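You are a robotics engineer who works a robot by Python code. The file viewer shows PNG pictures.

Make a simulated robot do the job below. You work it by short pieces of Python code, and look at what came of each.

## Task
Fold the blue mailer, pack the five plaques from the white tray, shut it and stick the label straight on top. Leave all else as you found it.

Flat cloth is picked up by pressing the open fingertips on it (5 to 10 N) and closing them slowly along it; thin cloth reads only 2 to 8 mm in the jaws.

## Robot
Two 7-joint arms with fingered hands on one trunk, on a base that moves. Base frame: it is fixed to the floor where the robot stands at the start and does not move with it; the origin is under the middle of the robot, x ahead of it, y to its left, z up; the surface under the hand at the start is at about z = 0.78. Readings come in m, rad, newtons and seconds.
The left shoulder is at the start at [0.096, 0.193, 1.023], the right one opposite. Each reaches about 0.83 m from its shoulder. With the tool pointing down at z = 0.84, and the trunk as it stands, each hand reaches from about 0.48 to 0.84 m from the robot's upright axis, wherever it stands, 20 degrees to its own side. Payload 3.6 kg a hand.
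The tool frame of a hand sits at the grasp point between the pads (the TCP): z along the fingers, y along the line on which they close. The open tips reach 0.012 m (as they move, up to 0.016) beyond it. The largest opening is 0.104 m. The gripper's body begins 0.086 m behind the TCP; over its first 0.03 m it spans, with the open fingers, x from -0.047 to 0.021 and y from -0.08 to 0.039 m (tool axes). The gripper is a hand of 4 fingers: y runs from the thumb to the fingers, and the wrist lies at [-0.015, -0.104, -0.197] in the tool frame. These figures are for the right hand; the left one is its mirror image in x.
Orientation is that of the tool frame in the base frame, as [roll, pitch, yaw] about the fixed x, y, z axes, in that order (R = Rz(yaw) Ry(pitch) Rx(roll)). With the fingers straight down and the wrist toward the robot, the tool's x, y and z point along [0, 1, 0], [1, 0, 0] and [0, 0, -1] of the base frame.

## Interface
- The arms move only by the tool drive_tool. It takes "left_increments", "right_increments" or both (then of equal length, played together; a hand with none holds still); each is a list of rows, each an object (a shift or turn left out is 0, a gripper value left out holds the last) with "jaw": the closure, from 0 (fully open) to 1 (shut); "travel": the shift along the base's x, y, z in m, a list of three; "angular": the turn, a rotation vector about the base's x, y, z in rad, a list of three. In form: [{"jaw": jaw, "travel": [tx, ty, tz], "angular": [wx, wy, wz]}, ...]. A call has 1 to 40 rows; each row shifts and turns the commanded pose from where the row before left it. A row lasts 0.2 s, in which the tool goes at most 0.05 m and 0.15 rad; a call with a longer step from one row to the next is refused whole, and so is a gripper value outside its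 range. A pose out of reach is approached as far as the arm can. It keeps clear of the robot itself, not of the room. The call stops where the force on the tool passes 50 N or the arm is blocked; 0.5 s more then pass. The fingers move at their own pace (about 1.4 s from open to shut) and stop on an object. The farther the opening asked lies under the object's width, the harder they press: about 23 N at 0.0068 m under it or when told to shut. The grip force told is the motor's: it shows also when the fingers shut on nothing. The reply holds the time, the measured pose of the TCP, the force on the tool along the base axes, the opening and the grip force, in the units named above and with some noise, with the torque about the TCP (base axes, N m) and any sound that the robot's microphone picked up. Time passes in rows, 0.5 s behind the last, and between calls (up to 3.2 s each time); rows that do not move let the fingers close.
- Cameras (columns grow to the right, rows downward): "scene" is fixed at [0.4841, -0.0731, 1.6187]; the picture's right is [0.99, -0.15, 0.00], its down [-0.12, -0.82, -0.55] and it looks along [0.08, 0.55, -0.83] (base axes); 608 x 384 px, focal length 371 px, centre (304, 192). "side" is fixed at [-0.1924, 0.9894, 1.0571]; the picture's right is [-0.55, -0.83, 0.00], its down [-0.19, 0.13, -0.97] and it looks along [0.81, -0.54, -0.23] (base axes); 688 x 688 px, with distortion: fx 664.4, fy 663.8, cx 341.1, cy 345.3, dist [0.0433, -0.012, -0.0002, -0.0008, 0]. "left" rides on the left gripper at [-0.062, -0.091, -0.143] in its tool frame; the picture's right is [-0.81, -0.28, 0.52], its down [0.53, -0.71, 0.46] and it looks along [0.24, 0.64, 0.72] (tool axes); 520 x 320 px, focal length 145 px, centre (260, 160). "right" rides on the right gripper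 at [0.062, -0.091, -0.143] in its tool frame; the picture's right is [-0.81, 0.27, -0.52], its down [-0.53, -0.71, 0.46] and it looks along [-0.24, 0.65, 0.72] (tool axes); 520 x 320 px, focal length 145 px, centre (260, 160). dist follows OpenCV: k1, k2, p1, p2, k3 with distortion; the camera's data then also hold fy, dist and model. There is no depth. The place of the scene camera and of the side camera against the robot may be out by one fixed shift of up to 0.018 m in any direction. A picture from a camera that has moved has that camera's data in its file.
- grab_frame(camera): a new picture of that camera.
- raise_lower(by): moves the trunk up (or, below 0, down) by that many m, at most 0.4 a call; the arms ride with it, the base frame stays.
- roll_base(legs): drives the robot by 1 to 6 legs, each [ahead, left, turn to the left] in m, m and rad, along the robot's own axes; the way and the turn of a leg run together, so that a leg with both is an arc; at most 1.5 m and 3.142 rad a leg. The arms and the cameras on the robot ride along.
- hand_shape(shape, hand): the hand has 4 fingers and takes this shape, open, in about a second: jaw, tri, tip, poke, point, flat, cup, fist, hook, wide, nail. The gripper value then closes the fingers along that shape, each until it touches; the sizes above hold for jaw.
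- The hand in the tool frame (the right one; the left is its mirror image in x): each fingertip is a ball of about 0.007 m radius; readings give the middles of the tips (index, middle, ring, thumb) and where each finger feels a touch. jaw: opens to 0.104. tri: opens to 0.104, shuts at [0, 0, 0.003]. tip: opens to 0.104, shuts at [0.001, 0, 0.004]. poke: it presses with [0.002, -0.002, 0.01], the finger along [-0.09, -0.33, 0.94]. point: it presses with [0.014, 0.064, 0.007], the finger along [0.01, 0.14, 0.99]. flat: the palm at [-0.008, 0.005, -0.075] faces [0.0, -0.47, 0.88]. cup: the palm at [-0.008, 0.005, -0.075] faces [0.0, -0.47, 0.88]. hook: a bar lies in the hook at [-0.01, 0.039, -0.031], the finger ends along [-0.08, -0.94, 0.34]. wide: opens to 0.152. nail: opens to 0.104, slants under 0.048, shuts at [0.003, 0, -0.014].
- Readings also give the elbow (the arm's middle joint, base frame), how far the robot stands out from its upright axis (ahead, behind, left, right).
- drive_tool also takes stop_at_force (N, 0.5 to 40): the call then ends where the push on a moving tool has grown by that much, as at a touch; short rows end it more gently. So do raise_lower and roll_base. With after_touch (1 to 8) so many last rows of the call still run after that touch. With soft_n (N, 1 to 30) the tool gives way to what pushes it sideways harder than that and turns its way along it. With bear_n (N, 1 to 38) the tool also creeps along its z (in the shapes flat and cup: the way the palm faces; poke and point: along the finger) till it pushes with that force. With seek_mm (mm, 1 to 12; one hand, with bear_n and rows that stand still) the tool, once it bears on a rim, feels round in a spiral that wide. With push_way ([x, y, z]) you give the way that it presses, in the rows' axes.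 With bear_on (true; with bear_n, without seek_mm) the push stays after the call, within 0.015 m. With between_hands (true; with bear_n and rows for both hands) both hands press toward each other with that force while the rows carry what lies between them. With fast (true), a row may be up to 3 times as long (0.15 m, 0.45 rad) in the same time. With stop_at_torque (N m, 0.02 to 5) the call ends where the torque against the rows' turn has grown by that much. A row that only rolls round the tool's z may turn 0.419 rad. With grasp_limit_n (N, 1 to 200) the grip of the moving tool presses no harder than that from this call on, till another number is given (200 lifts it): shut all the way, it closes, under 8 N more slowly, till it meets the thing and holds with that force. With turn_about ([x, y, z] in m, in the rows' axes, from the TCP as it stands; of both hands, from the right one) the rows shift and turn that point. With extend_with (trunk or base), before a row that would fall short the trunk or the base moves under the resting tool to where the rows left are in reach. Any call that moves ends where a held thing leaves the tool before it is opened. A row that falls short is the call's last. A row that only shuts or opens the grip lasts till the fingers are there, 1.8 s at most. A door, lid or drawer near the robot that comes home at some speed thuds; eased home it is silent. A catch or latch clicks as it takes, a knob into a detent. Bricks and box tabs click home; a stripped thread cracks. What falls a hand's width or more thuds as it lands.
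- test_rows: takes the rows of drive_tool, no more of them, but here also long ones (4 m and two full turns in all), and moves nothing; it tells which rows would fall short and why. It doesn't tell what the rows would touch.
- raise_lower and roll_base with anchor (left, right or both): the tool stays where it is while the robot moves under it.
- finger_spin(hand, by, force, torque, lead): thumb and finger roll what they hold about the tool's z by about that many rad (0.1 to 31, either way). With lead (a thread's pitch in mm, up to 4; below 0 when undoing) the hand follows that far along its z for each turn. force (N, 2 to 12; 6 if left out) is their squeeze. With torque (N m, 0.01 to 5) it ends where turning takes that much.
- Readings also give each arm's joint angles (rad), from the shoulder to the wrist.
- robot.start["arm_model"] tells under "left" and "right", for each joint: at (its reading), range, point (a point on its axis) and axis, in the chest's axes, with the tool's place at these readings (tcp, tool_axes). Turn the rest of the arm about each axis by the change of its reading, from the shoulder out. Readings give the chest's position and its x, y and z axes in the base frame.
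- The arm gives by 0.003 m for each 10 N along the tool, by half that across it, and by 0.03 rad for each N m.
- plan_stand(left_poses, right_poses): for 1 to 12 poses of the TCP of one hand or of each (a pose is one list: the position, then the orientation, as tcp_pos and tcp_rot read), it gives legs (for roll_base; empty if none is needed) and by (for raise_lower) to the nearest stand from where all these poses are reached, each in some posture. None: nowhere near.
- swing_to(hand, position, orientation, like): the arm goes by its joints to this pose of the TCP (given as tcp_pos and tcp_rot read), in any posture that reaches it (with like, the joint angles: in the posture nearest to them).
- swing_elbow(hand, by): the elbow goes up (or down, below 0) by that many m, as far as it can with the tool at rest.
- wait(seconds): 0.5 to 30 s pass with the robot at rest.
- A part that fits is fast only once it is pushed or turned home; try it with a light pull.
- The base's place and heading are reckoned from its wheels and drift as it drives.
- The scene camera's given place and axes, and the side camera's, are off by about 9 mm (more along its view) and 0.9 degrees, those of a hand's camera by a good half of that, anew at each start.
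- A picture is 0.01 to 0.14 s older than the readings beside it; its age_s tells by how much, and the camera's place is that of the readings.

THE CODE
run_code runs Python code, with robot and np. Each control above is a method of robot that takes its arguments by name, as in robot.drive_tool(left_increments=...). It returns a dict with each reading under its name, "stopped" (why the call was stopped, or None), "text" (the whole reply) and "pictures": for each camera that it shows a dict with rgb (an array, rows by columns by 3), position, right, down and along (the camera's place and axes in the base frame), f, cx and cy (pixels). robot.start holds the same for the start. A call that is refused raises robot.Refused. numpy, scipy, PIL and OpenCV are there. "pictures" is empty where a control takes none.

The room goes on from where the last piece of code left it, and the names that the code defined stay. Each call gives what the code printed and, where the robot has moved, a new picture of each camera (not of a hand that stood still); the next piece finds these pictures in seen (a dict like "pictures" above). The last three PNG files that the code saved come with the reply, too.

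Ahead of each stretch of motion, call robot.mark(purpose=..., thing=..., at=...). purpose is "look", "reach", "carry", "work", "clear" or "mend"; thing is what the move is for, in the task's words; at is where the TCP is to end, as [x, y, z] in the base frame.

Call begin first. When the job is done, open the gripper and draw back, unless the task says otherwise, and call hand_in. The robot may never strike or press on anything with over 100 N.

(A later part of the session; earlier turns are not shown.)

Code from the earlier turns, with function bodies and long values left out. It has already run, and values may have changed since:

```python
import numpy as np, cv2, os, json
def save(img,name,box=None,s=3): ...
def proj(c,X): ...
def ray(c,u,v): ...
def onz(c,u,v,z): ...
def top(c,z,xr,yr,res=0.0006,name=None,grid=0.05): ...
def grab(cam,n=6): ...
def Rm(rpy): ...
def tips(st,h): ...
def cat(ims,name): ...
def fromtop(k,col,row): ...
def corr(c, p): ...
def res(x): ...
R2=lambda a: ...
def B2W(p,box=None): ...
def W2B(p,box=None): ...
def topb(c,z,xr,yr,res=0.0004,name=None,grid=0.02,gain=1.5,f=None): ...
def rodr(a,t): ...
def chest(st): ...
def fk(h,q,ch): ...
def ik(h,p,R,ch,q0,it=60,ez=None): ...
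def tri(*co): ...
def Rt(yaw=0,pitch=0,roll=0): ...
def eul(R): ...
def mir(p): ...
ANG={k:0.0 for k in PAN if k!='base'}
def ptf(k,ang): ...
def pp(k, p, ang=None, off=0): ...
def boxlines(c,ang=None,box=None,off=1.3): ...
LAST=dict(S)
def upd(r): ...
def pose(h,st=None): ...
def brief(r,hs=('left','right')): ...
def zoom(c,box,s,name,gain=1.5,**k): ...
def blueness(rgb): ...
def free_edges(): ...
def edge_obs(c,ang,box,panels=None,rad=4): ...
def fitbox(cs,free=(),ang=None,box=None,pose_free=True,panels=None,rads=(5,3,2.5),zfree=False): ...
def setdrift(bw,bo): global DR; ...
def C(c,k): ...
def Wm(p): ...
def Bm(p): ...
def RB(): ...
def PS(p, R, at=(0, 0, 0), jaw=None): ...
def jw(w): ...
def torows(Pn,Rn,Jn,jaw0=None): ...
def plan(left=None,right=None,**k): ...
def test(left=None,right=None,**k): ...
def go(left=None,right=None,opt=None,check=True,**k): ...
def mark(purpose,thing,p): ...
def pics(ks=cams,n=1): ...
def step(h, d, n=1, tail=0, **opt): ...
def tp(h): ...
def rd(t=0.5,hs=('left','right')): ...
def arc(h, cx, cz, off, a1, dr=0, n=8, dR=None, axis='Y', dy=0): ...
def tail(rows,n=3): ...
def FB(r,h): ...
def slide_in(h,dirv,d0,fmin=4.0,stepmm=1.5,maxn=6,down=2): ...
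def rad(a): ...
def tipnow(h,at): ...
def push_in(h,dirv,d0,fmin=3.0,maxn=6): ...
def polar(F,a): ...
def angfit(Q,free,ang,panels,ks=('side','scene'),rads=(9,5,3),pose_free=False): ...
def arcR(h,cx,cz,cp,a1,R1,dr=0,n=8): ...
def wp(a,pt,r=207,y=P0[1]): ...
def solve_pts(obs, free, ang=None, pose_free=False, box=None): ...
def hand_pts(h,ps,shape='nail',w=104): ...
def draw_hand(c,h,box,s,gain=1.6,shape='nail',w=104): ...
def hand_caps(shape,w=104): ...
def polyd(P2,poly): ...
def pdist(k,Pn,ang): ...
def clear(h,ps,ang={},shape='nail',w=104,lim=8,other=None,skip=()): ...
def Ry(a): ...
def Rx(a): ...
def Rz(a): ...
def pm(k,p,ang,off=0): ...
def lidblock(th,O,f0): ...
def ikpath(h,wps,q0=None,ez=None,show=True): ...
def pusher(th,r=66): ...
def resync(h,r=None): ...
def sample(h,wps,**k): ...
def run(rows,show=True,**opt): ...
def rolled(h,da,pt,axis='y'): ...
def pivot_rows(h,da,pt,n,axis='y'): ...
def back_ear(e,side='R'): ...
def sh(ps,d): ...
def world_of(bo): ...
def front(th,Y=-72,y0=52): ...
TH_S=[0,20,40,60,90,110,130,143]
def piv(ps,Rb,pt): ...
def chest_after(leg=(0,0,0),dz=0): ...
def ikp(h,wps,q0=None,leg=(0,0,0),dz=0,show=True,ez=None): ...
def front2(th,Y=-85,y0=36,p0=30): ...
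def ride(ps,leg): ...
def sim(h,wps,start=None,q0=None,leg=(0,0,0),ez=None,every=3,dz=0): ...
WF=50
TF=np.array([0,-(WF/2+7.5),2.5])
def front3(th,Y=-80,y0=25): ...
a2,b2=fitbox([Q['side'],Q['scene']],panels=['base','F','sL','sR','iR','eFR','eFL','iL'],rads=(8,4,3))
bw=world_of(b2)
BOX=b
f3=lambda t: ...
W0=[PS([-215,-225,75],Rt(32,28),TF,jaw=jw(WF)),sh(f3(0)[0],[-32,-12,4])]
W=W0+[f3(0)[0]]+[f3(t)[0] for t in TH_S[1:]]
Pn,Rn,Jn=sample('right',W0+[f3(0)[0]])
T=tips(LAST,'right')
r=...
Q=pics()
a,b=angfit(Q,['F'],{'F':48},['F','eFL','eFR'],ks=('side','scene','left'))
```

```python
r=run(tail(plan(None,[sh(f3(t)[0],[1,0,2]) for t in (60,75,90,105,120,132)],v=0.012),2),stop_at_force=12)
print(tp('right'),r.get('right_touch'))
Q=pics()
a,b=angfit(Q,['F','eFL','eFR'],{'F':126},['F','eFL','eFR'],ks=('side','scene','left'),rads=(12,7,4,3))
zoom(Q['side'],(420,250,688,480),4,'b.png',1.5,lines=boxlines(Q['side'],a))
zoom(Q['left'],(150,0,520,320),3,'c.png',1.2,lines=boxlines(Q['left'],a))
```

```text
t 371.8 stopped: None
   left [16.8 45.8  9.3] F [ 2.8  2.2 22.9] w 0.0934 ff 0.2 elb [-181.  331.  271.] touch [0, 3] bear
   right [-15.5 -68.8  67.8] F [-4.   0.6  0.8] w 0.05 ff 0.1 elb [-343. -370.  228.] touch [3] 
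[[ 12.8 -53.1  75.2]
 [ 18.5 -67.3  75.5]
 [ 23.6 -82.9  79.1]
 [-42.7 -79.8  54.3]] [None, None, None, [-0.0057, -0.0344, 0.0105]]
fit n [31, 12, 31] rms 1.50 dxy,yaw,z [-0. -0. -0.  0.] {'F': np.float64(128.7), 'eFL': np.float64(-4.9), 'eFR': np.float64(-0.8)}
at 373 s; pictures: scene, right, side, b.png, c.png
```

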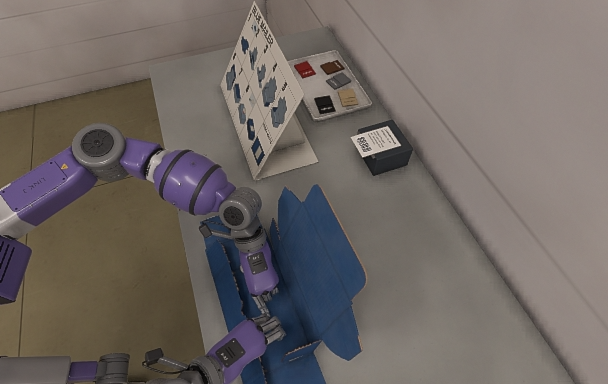

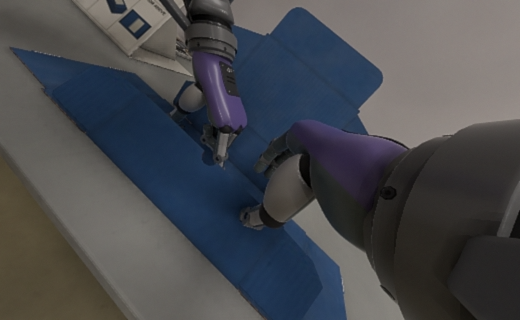

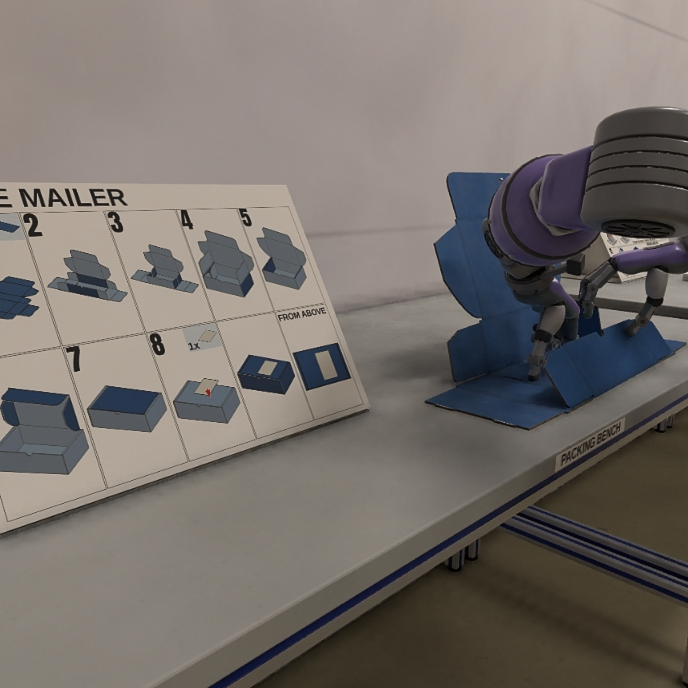

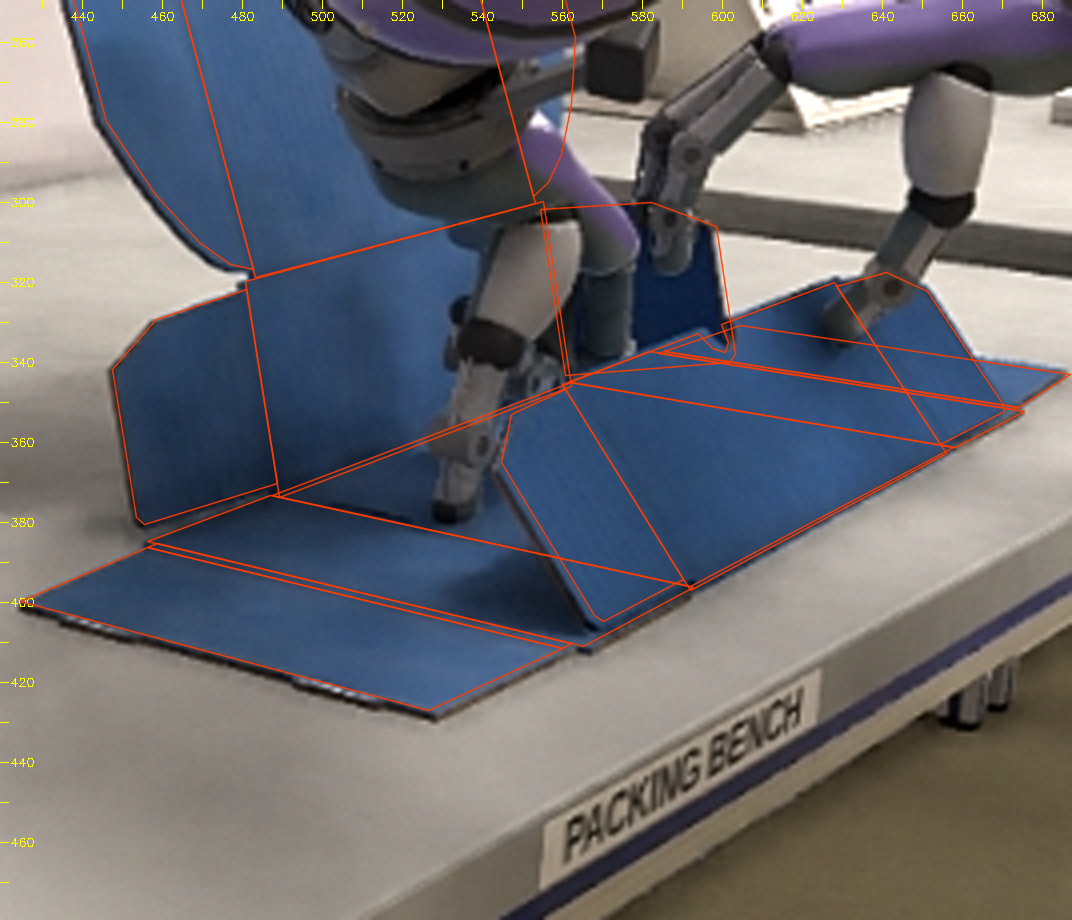

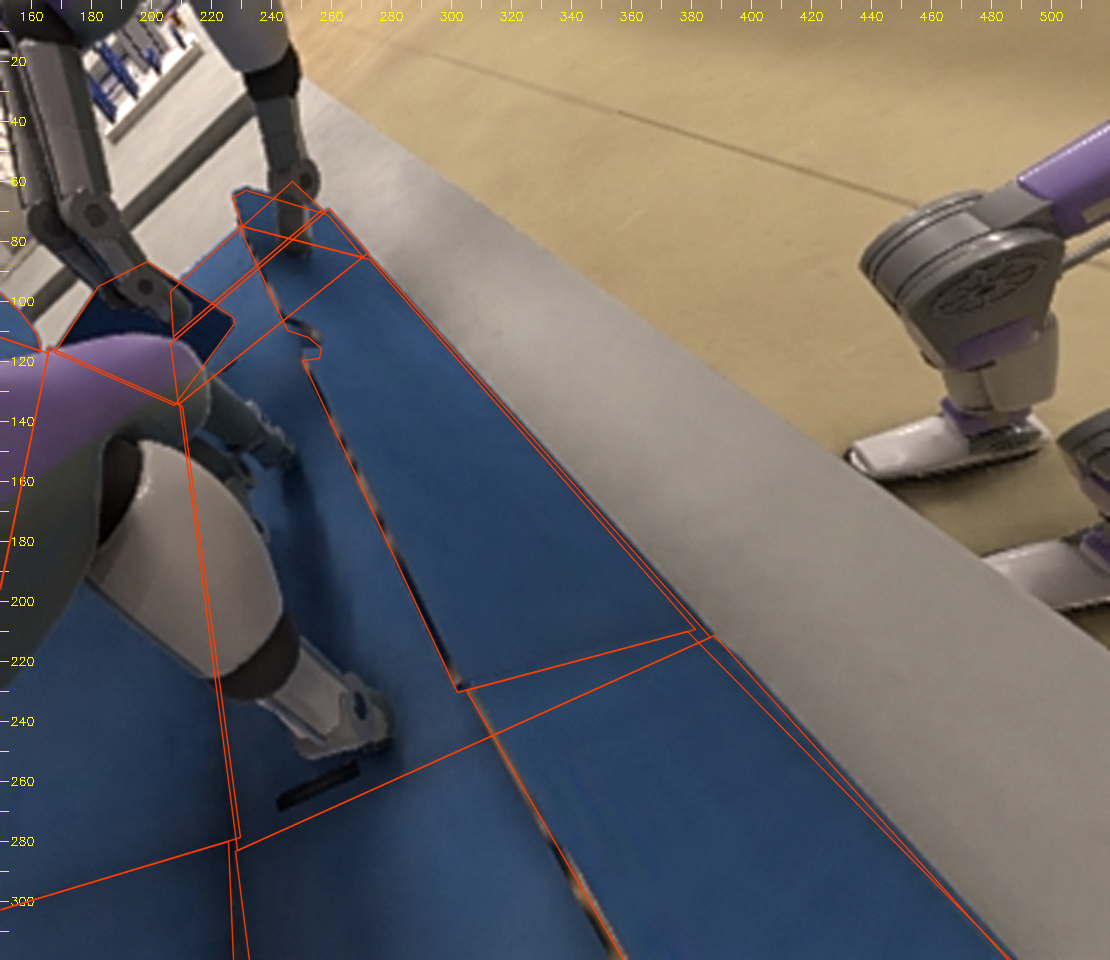

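```python
r=run(tail(plan(None,[sh(f3(t)[0],[1,0,2]) for t in (138,143)]+[sh(f3(149)[0],[1,0,2])],v=0.004),2),stop_at_force=6)
print(tp('right'),r.get('right_touch'))
Q=pics()
a,b=angfit(Q,['F','eFL','eFR'],{'F':143},['F','eFL','eFR'],ks=('side','scene','left'),rads=(12,7,4,3))
zoom(Q['side'],(420,250,688,480),4,'b.png',1.5,lines=boxlines(Q['side'],a))
zoom(Q['left'],(150,0,520,320),3,'c.png',1.2,lines=boxlines(Q['left'],a))
```

```text
>> ["stopped in row 7 (right hand): the force on the tool changed by as much as was asked; the commanded pose now lies on the row's line, as far along as the tool got"]
t 377.2 stopped: stopped in row 7 (right hand): the force on the tool changed by as much as was asked; the commanded pose now lies on the row's line, as far along as the tool got
   left [16.6 45.6  9.3] F [ 2.5  1.5 22.7] w 0.094 ff 0.1 elb [-182.  328.  273.] touch [0, 3] bear
   right [ -4.5 -69.3  61.7] F [-4.5  1.4  2.9] w 0.0514 ff 0.1 elb [-328. -354.  234.] touch [3] 
[[ 24.9 -54.8  66.8]
 [ 29.9 -69.2  67. ]
 [ 34.6 -85.   70.6]
 [-35.  -79.   50. ]] [None, None, None, [-0.0062, -0.0368, 0.0107]]
fit n [23, 12, 28] rms 1.21 dxy,yaw,z [-0. -0. -0. -0.] {'F': np.float64(134.8), 'eFL': np.float64(-5.9), 'eFR': np.float64(-1.3)}
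at 379 s; pictures: scene, right, side, b.png, c.png
```

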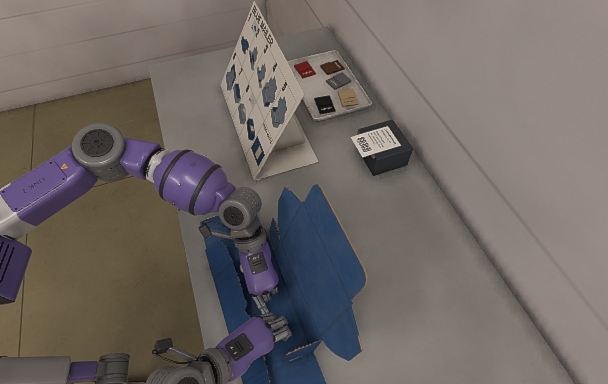

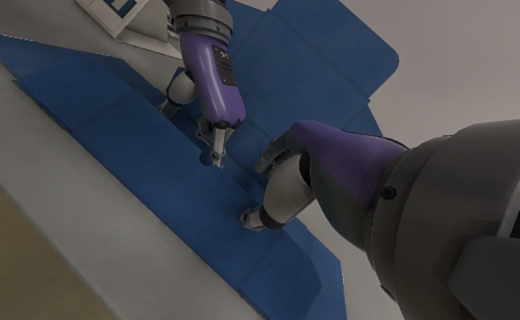

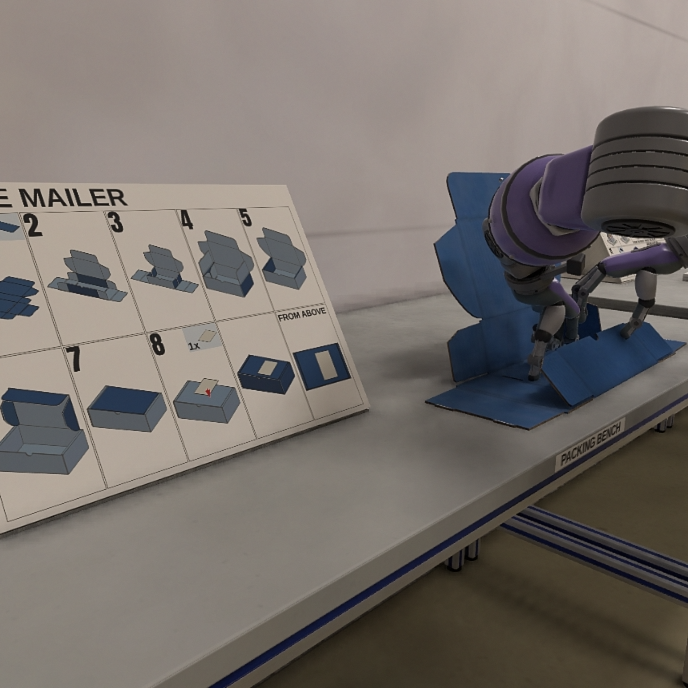

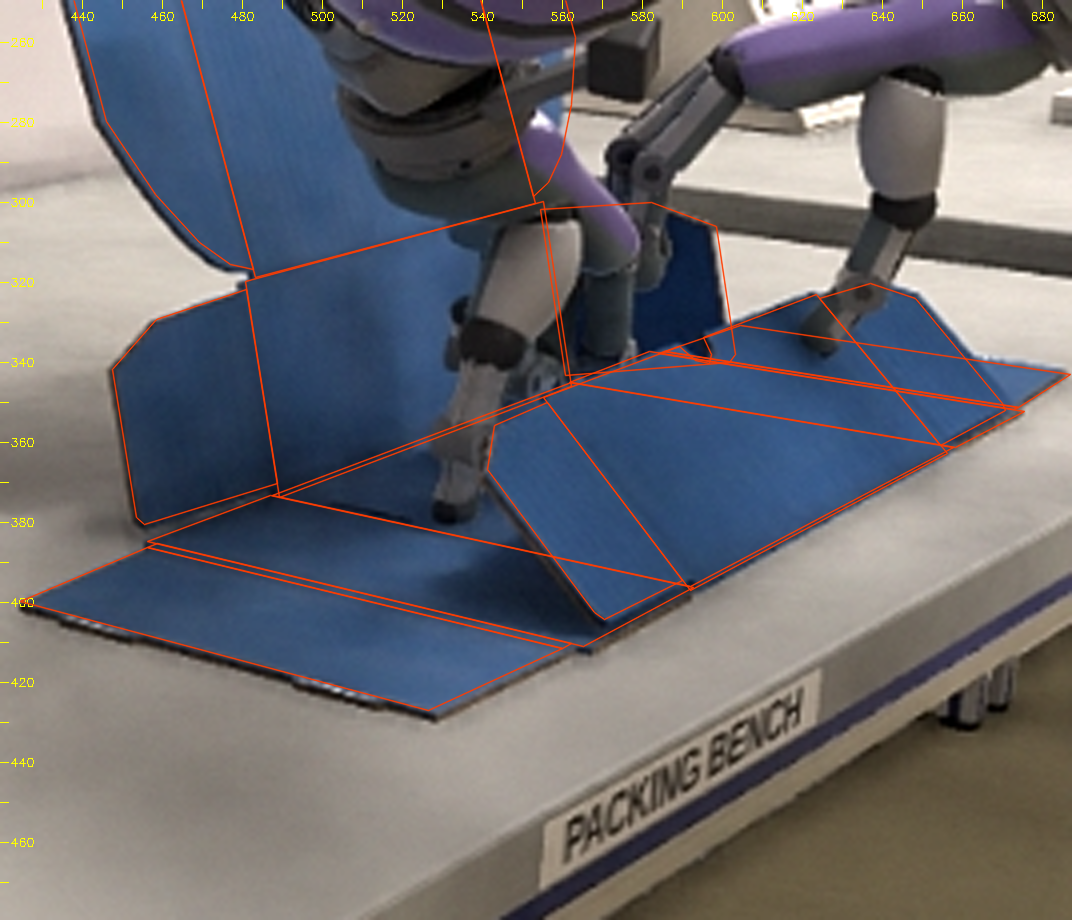

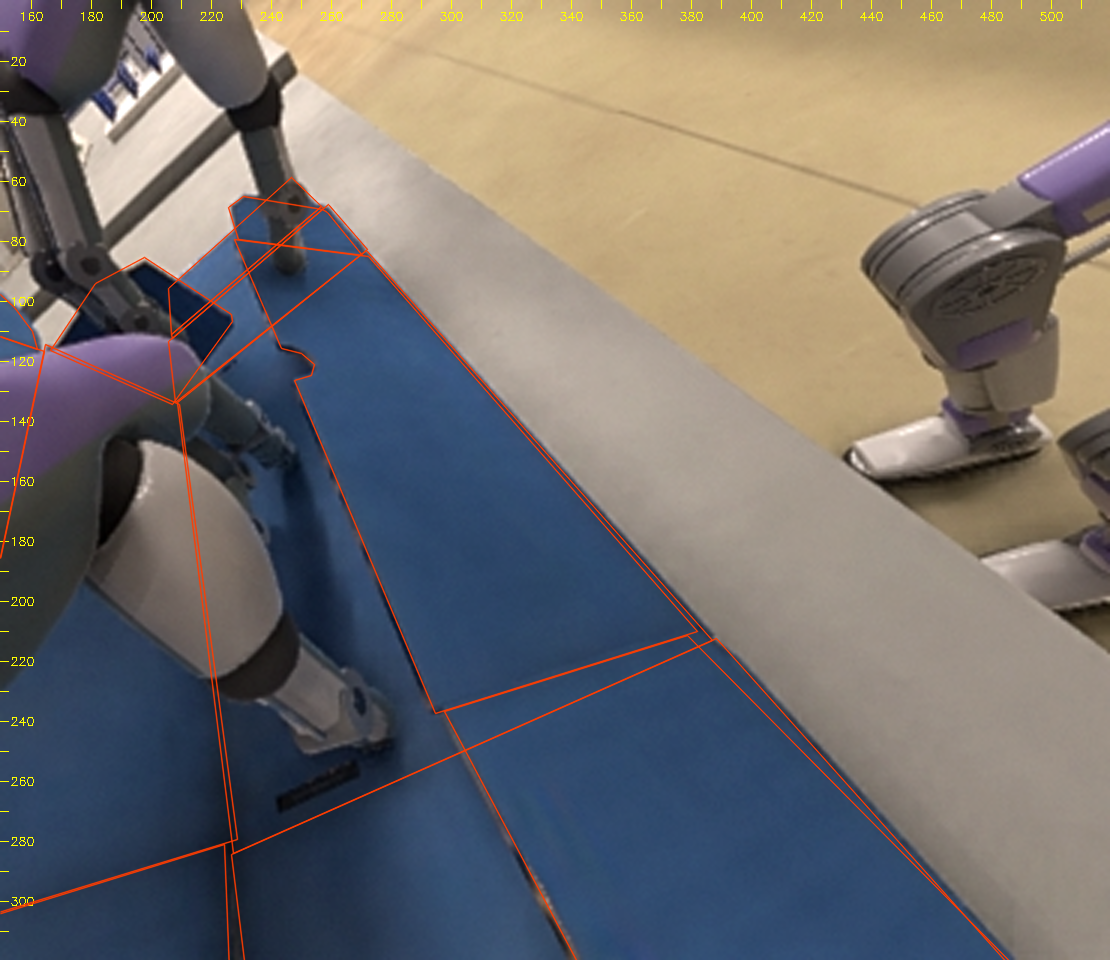

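```python
r=step('right',[6.8,0,-7.6],5,tail=2,stop_at_force=11)
print(tp('right'),r.get('right_touch'))
Q=pics()
a,b=angfit(Q,['F','eFL','eFR'],{'F':143},['F','eFL','eFR'],ks=('side','scene','left'),rads=(12,7,4,3))
zoom(Q['side'],(420,250,688,480),4,'b.png',1.5,lines=boxlines(Q['side'],a))
zoom(Q['left'],(150,0,520,320),3,'c.png',1.2,lines=boxlines(Q['left'],a))
```

```text
!! right off its command by [-5.7  1.7  5.8]
t 382.6 stopped: None
   left [16.4 45.9 10. ] F [ 3.4  1.6 23.8] w 0.094 ff 0.0 elb [-182.  328.  273.] touch [0, 3] bear
   right [ -2.6 -67.8  58.9] F [-9.4  0.1 10.3] w 0.0513 ff 0.2 elb [-326. -351.  231.] touch [3] 
[[ 26.9 -53.3  63.7]
 [ 31.9 -67.7  63.9]
 [ 36.5 -83.5  67.5]
 [-33.9 -78.3  46. ]] [None, None, None, [-0.0063, -0.0383, 0.011]]
fit n [25, 16, 28] rms 1.08 dxy,yaw,z [-0.  0. -0.  0.] {'F': np.float64(137.5), 'eFL': np.float64(-13.8), 'eFR': np.float64(-9.1)}
at 384 s; pictures: scene, right, side, b.png, c.png
```

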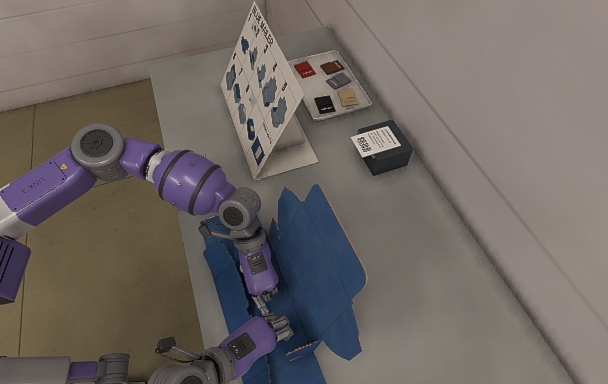

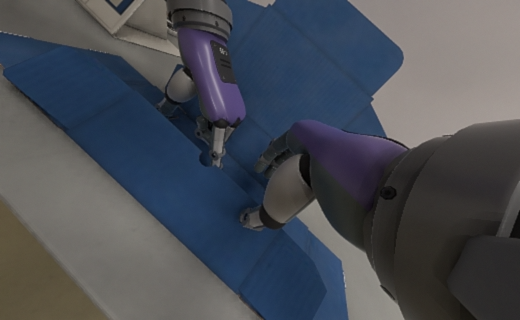

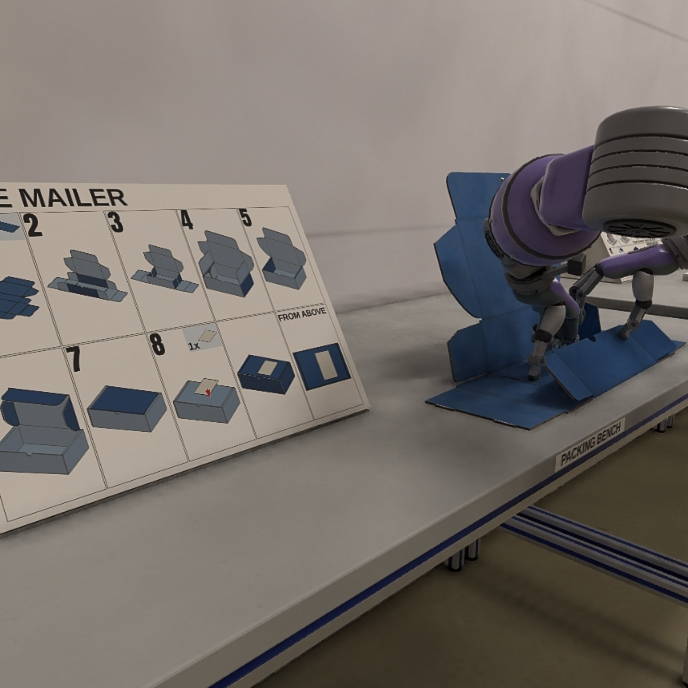

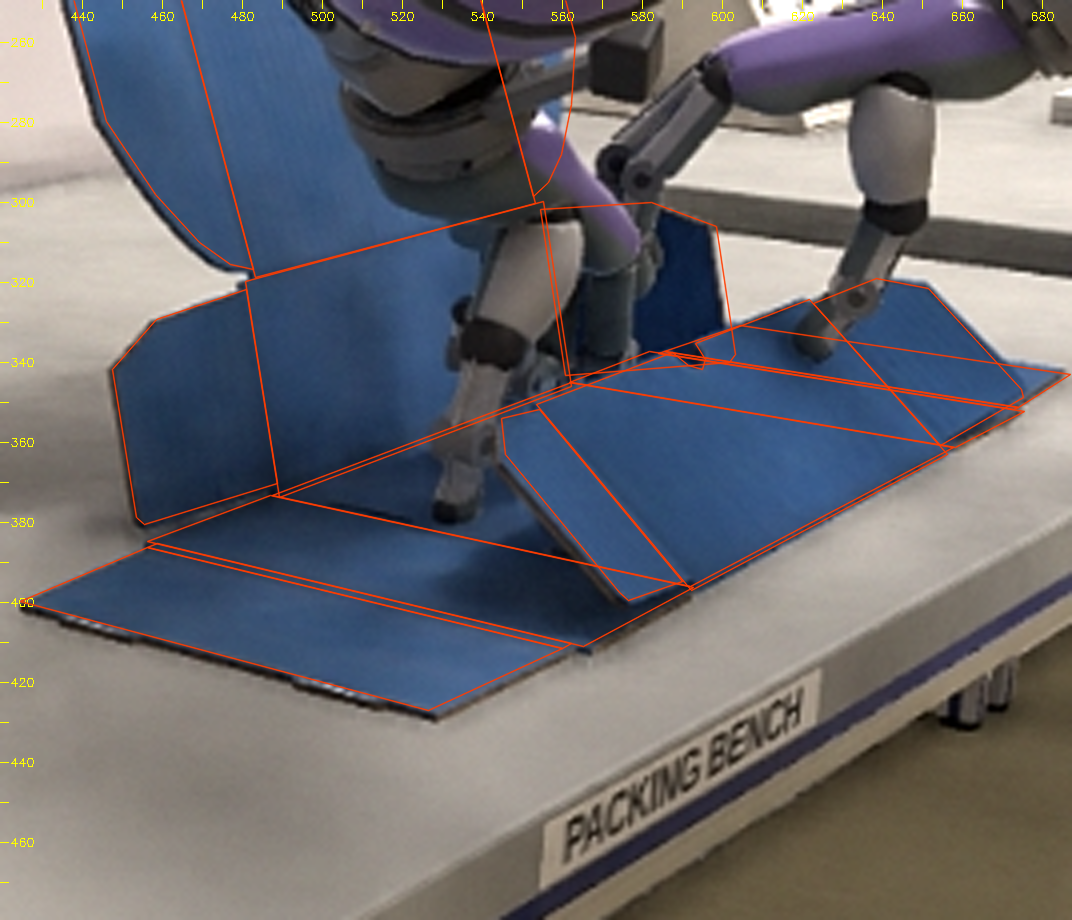

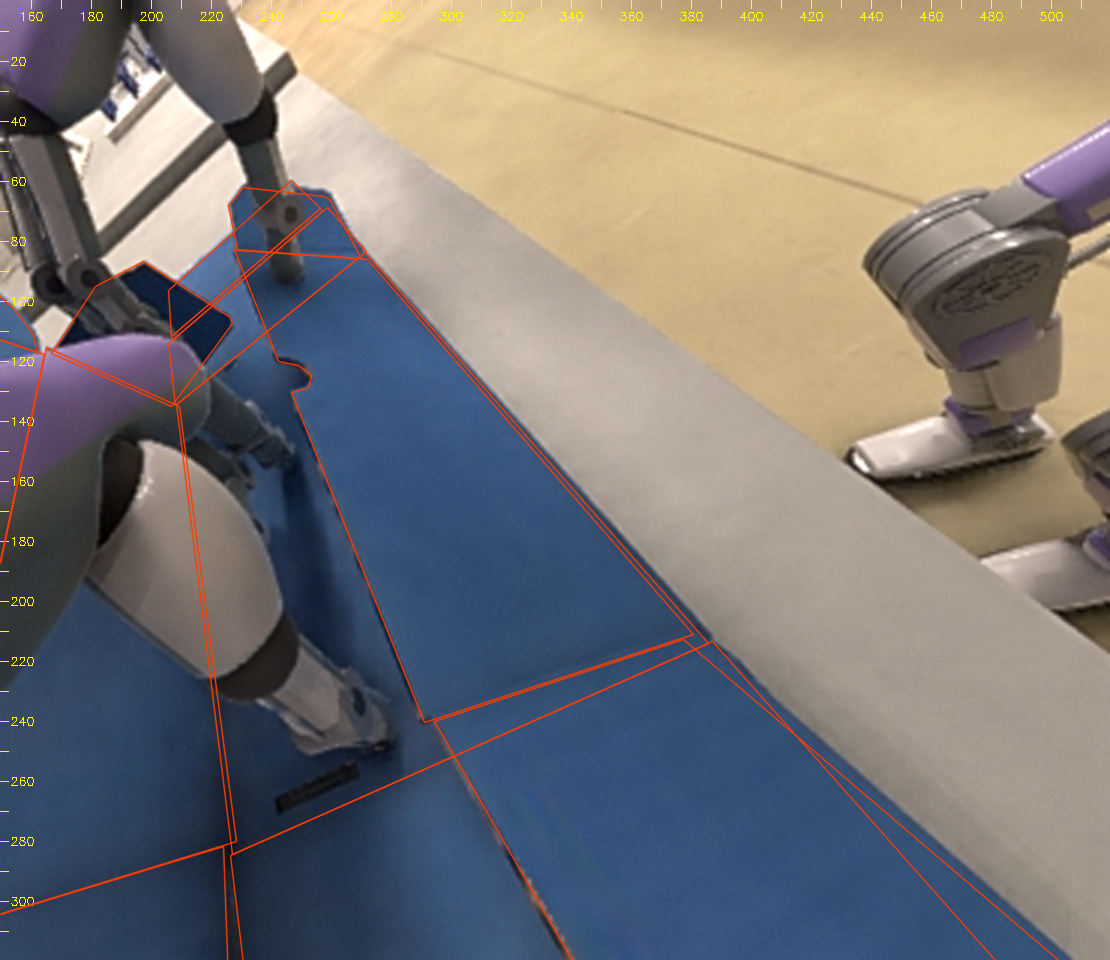

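```python
WAIT=PS([-215,-95,62],Rt(8,48),TF,jaw=jw(80))
mark('clear','front wall of the mailer',WAIT)
W=[sh(f3(t)[0],[0,0,2]) for t in (132,115,100,85)]+[sh(f3(70)[0],[-3,0,8]),PS([-155,-86,68],Rt(20,46),TF,jaw=jw(62)),WAIT]
print(test(None,W,v=0.02))
r=run(plan(None,W,v=0.02))
print(r['right_joint angles'])
Q=pics(n=2)
a,b=fitbox([Q['side'],Q['scene'],Q['left']],free=['F','eFL','eFR','B','lid','eBL','eBR'],ang={'F':72},rads=(9,5,3))
zoom(Q['side'],(420,250,688,480),4,'b.png',1.5,lines=boxlines(Q['side'],a,b))
zoom(Q['right'],(60,40,400,320),3,'c.png',1.5,lines=boxlines(Q['right'],a,b))
```

```text
13 rows: ['right hand would fall short: row 11, 12, 13 (row 11: joint 4 at its end (1 is at the shoulder); short by 0.018 m and 0.052 rad; the last pose is in reach with the trunk moved by 0.1 m; with extend_with the robot looks for a place from which the rows are in reach)']
False
  !! right off its command by [40.9  8.9  2.6]
  >> ['right hand out of reach, approached as far as the arm can: row 11 (row 11: joint 4 at its end (1 is at the shoulder); short by 0.017 m and 0.052 rad)']
t 387.4 stopped: None
   left [17.3 45.2  9.4] F [ 2.1  2.1 24.7] w 0.094 ff 0.0 elb [-182.  328.  273.] touch [0, 3] bear
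   right [-154.4  -83.3   90.4] F [-0.1  0.5 -0.4] w 0.0713 ff 0.0 elb [-465. -424.  110.] touch [] 
[1.511, 0.855, -1.302, 2.513, -0.236, -1.016, 1.278]
fit n [178, 154, 91] rms 0.92 dxy,yaw,z [-0.12  4.96  0.37 -0.  ] {'F': np.float64(83.0), 'eFL': np.float64(-2.0), 'eFR': np.float64(-2.8), 'B': np.float64(76.8), 'lid': np.float64(-7.7), 'eBL': np.float64(-6.3), 'eBR': np.float64(90.0)}
at 390 s; pictures: scene, right, side, b.png, c.png
```

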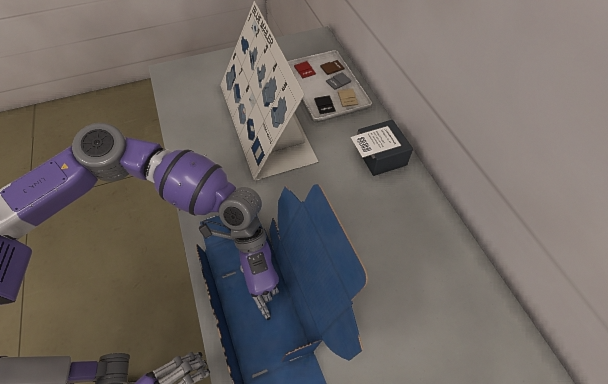

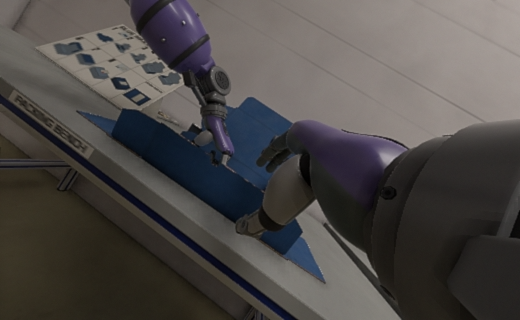

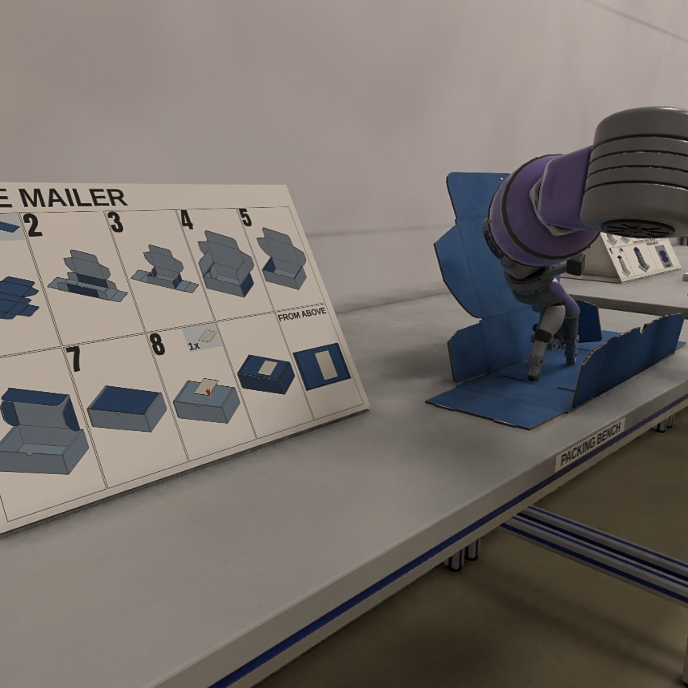

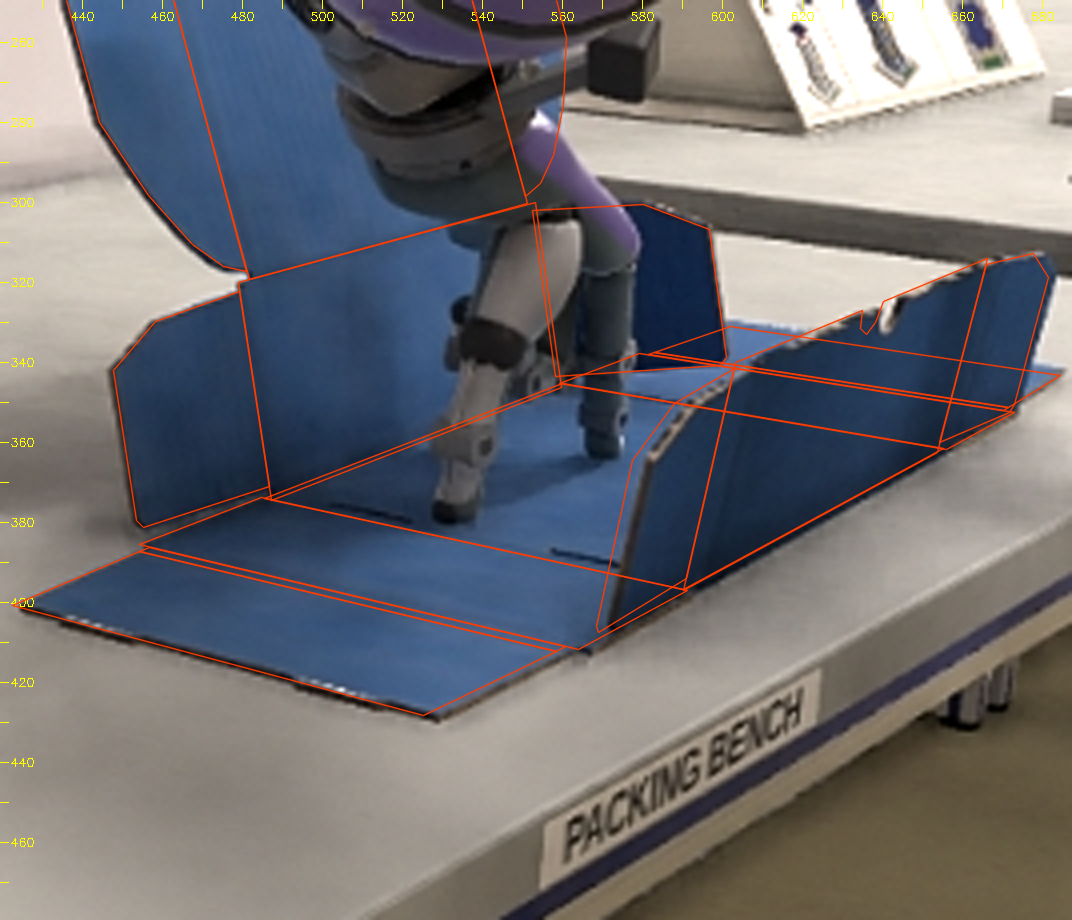

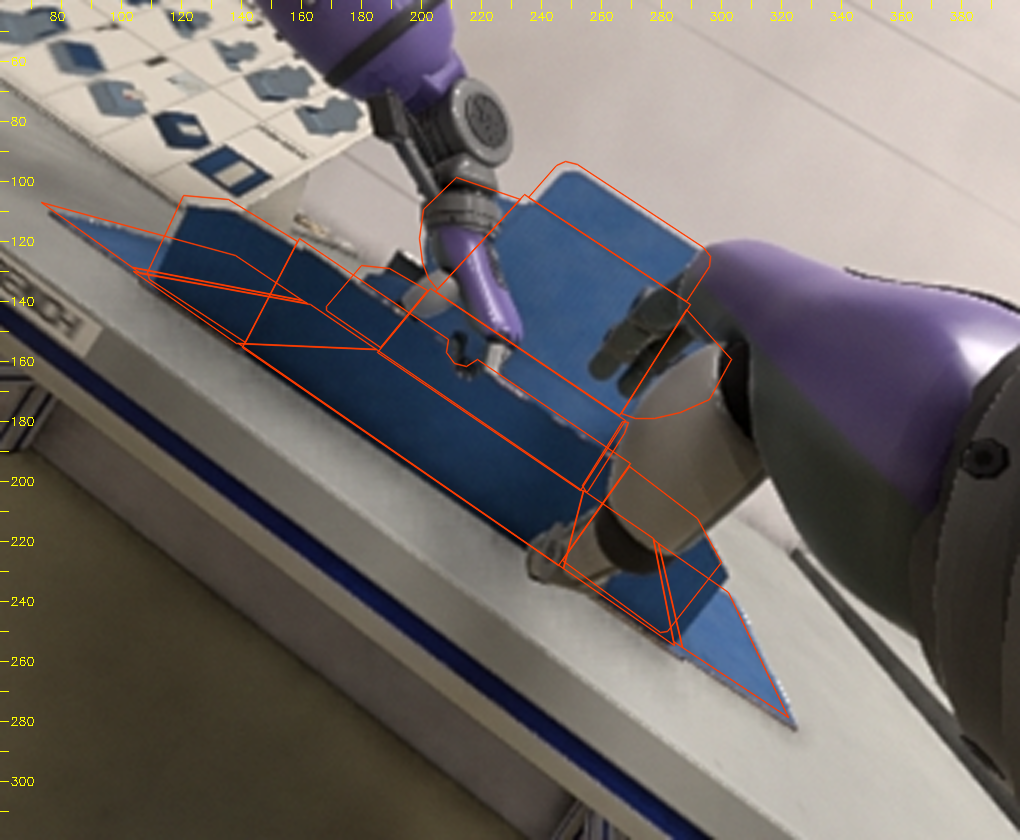

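```python
resync('right')
a,b=fitbox([Q['side'],Q['scene'],Q['left']],free=['F','eFL','eFR','B','lid','eBL'],ang={'F':81},rads=(7,4,3),pose_free=False)
ANG.update(a);print(ANG)
WH=90
HOLD=PS([0,52,9.5],Rt(0),jaw=jw(WH))
WL=[sh((pose('left')[0],pose('left')[1],None),[-3,0,14]),PS([4,50,30],Rt(-45),jaw=jw(WH)),sh(HOLD,[0,0,12])]
Pn,Rn,Jn=sample('left',WL,start=pose('left'))
othR=hand_pts('right',pose('right'),'jaw',71)
for i in range(len(Pn)):print(i,Bm(Pn[i]).round(),clear('left',(Pn[i],Rn[i].as_matrix()),{},'nail',96,lim=10,other=othR,skip=('base',)))
print(test(WL,None))
def fear(e,side='R'):
    s=-1 if side=='R' else 1
    th=np.interp(e,[-10,5,40,90,150],[82,86,85,82,76]);hgt=np.interp(e,[-10,70,130],[19,19,24]);rho=np.interp(e,[-10,60,160],[56,54,52])
    ang={'F':th,'eF'+side:e};p=pm('eF'+side,[-76-hgt,s*(116.5+rho)],ang,-9)
    w=np.interp(e,[-10,100,155],[104,104,100])
    R=Rt(-s*np.interp(e,[-10,40,90,155],[30,40,58,76]),np.interp(e,[-10,90,155],[48,46,44]))
    return PS(p,R,(0,-(w/2+7.5),2),jaw=jw(w)),ang,p,w
oth=hand_pts('left',HOLD,'nail',WH)
for e in (-8,10,30,50,70,90,110,130,145,155):
    ps,ang,p,w=fear(e);print(e,p.round(),clear('right',ps,ang,'jaw',w,lim=8,other=oth))
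WE=[sh(fear(-3)[0],[-30,4,14])]+[fear(e)[0] for e in (-3,15,35,55,75,95,115,135,153)]
q=sim('right',WE,ez=0.95,every=2);print(test(None,WE))
```

```text
fit n [173, 133, 92] rms 1.20 dxy,yaw,z [ 0.    0.    0.01 -0.  ] {'F': np.float64(83.7), 'eFL': np.float64(-3.6), 'eFR': np.float64(-1.0), 'B': np.float64(73.3), 'lid': np.float64(-3.3), 'eBL': np.float64(-7.2)}
{'F': np.float64(83.7279885427962), 'B': np.float64(73.3488310371899), 'lid': np.float64(-3.3195833917482482), 'tuck': 1.6627242652036283, 'eFL': np.float64(-3.551637696567068), 'eBL': np.float64(-7.23213741561643), 'wL': 1.8275404856992976, 'sL': 0.0, 'tL': 0.0, 'iL': 0.0, 'eFR': np.float64(-0.9973360462448387), 'eBR': 90, 'wR': 2.9950775393816347, 'sR': 0.0, 'tR': 0.0, 'iR': 0.0}
0 [17. 45.  9.] ['th-sL 8', 'idx-table -2']
1 [14. 45. 24.] []
2 [12. 46. 25.] []
3 [10. 46. 27.] []
4 [ 9. 47. 28.] []
5 [ 8. 48. 29.] []
6 [ 7. 48. 29.] []
7 [ 6. 49. 30.] []
8 [ 5. 49. 30.] []
9 [ 4. 50. 30.] []
10 [ 3. 50. 30.] []
11 [ 3. 51. 29.] []
12 [ 2. 51. 29.] []
13 [ 1. 51. 28.] []
14 [ 1. 51. 27.] []
15 [ 1. 52. 25.] []
16 [ 0. 52. 24.] []
17 [ 0. 52. 23.] ['th-F 10']
18 [-0. 52. 21.] ['th-F 10']
18 rows: ['every row is in reach']
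True
-8 [ -95. -171.   18.] ['th-eFR -0']
10 [ -77. -173.   20.] ['th-eFR -0']
30 [ -58. -169.   22.] ['th-eFR -0']
50 [ -42. -158.   24.] ['th-eFR -0']
70 [ -31. -143.   26.] ['th-eFR -0']
90 [ -26. -126.   29.] ['th-eFR -0']
110 [ -28. -107.   32.] ['th-eFR -0']
130 [-36. -90.  34.] ['th-eFR 0', 'f-other palm 37']
145 [-45. -79.  33.] ['th-eFR 0', 'f-other flange 26']
155 [-53. -73.  32.] ['th-eFR 0', 'f-other flange 18']
   0 [-154.  -83.   90.] q [ 1.57  0.85 -1.37  2.48 -0.26 -1.    1.34] err 9.4 dq 0.07 elb [-461. -425.  118.] d 0.250
   2 [-125. -125.   87.] q [ 1.54  1.01 -1.24  2.34 -0.14 -0.58  1.31] err 0.0 dq 0.23 elb [-501. -448.  139.] d 0.288
   4 [ -78. -150.   74.] q [ 1.69  1.   -1.35  2.05 -0.2  -0.2   1.45] err 0.0 dq 0.16 elb [-484. -450.  157.] d 0.362
   6 [ -23. -142.   67.] q [ 1.81  0.83 -1.42  1.73 -0.3   0.07  1.57] err 0.0 dq 0.19 elb [-432. -429.  163.] d 0.433
   8 [  -6. -112.   71.] q [ 1.89  0.69 -1.46  1.5  -0.26  0.37  1.56] err 0.0 dq 0.14 elb [-392. -404.  170.] d 0.480
  10 [ -8. -76.  76.] q [ 1.91  0.57 -1.44  1.34 -0.34  0.61  1.61] err 0.0 dq 0.11 elb [-362. -378.  170.] d 0.507
  12 [-29. -45.  76.] q [ 1.92  0.5  -1.43  1.29 -0.39  0.76  1.63] err 0.0 dq 0.07 elb [-348. -362.  170.] d 0.515
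  13 [-41. -35.  74.] q [ 1.92  0.48 -1.44  1.29 -0.39  0.81  1.62] err 0.0 dq 0.05 elb [-345. -358.  170.] d 0.516
13 rows: ['every row is in reach']
True
at 393 s; pictures: scene, side
```

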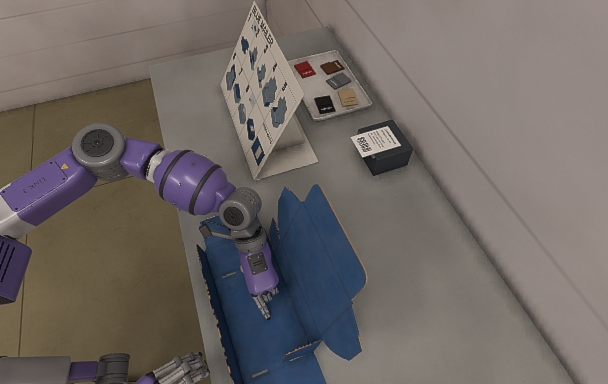

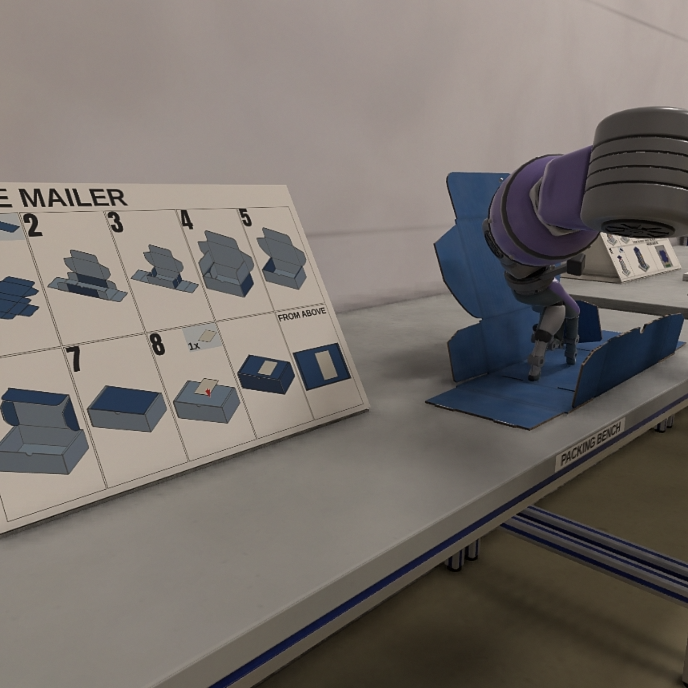

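```python
ANG.update(F=82.5,B=76,lid=-7,eFL=-3,eFR=-2)
HOLD=PS([3,60,9.5],Rt(0),jaw=jw(WH))
resync('left')
WL=[sh((pose('left')[0],pose('left')[1],None),[-3,0,14]),PS([6,54,30],Rt(-45),jaw=jw(WH)),sh(HOLD,[0,0,5])]
mark('reach','base of the mailer, to hold it; right front ear',HOLD)
r=go(WL,[sh(fear(-3)[0],[-22,3,10])])
r=step('left',[0,0,-4],2,tail=6,bear_n=16,bear_on=True,push_way=[0,0,-1]);print(tp('left'))
mark('work','fold the right front ear in',fear(153)[0])
r=run(tail(plan(None,[sh(fear(e)[0],[0,0,1]) for e in (-3,15,35,55,75,95)],v=0.02),2),stop_at_force=9)
print(tp('right'),r.get('right_touch'))
Q=pics()
a,b=fitbox([Q['side'],Q['scene'],Q['left']],free=['F','eFR'],ang={'eFR':92},rads=(9,5,3),pose_free=False)
zoom(Q['side'],(420,250,688,480),4,'b.png',1.5,lines=boxlines(Q['side'],a,b))
zoom(Q['left'],(100,0,520,320),2.5,'a.png',1.5,lines=boxlines(Q['left'],a,b))
zoom(Q['right'],(60,40,400,320),3,'c.png',1.5,lines=boxlines(Q['right'],a,b))
```

```text
18 rows: ['every row is in reach']
t 398.6 stopped: None
   left [ 1.2 59.2 11.5] F [-0.4 -2.6  9. ] w 0.0909 ff 0.1 elb [-192.  321.  339.] touch [0, 3] 
   right [ -79.1 -148.8   75.2] F [ 0.1 -0.8  0.2] w 0.1013 ff 0.0 elb [-486. -449.  152.] touch [] 
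  !! left off its command by [-0.2  0.   5.2]
t 400.7 stopped: None
   left [ 1.1 59.4 15.6] F [-1.3 -0.1 17.4] w 0.0892 ff 0.8 elb [-193.  323.  338.] touch [0, 3] bear
   right [ -78.9 -147.8   76.2] F [ 0.1 -0.2  0. ] w 0.1013 ff 0.2 elb [-483. -447.  152.] touch [] 
[[ 45.   59.5  10.8]
 [ -2.1  69.   68.4]
 [ -5.6  85.4  75. ]
 [-47.7  59.4  10.7]]
t 406.5 stopped: None
   left [ 0.  59.9 13.9] F [-0.9  0.4 15.5] w 0.0893 ff 1.4 elb [-192.  322.  336.] touch [0, 3] bear
   right [ -6.1 -88.   75.2] F [-0.1 -1.  -0.4] w 0.0912 ff 0.0 elb [-364. -389.  198.] touch [3] 
[[  10.1  -48.1  115.3]
 [  26.3  -56.2  114.3]
 [  39.4  -65.8  118.6]
 [ -26.2 -120.9   33.7]] [None, None, None, [0.0042, -0.0536, 0.0048]]
fit n [91, 111, 35] rms 1.92 dxy,yaw,z [ 0.  0.  0. -0.] {'F': np.float64(79.6), 'eFR': np.float64(94.8)}
at 408 s; pictures: scene, right, left, side, b.png, a.png, c.png
```

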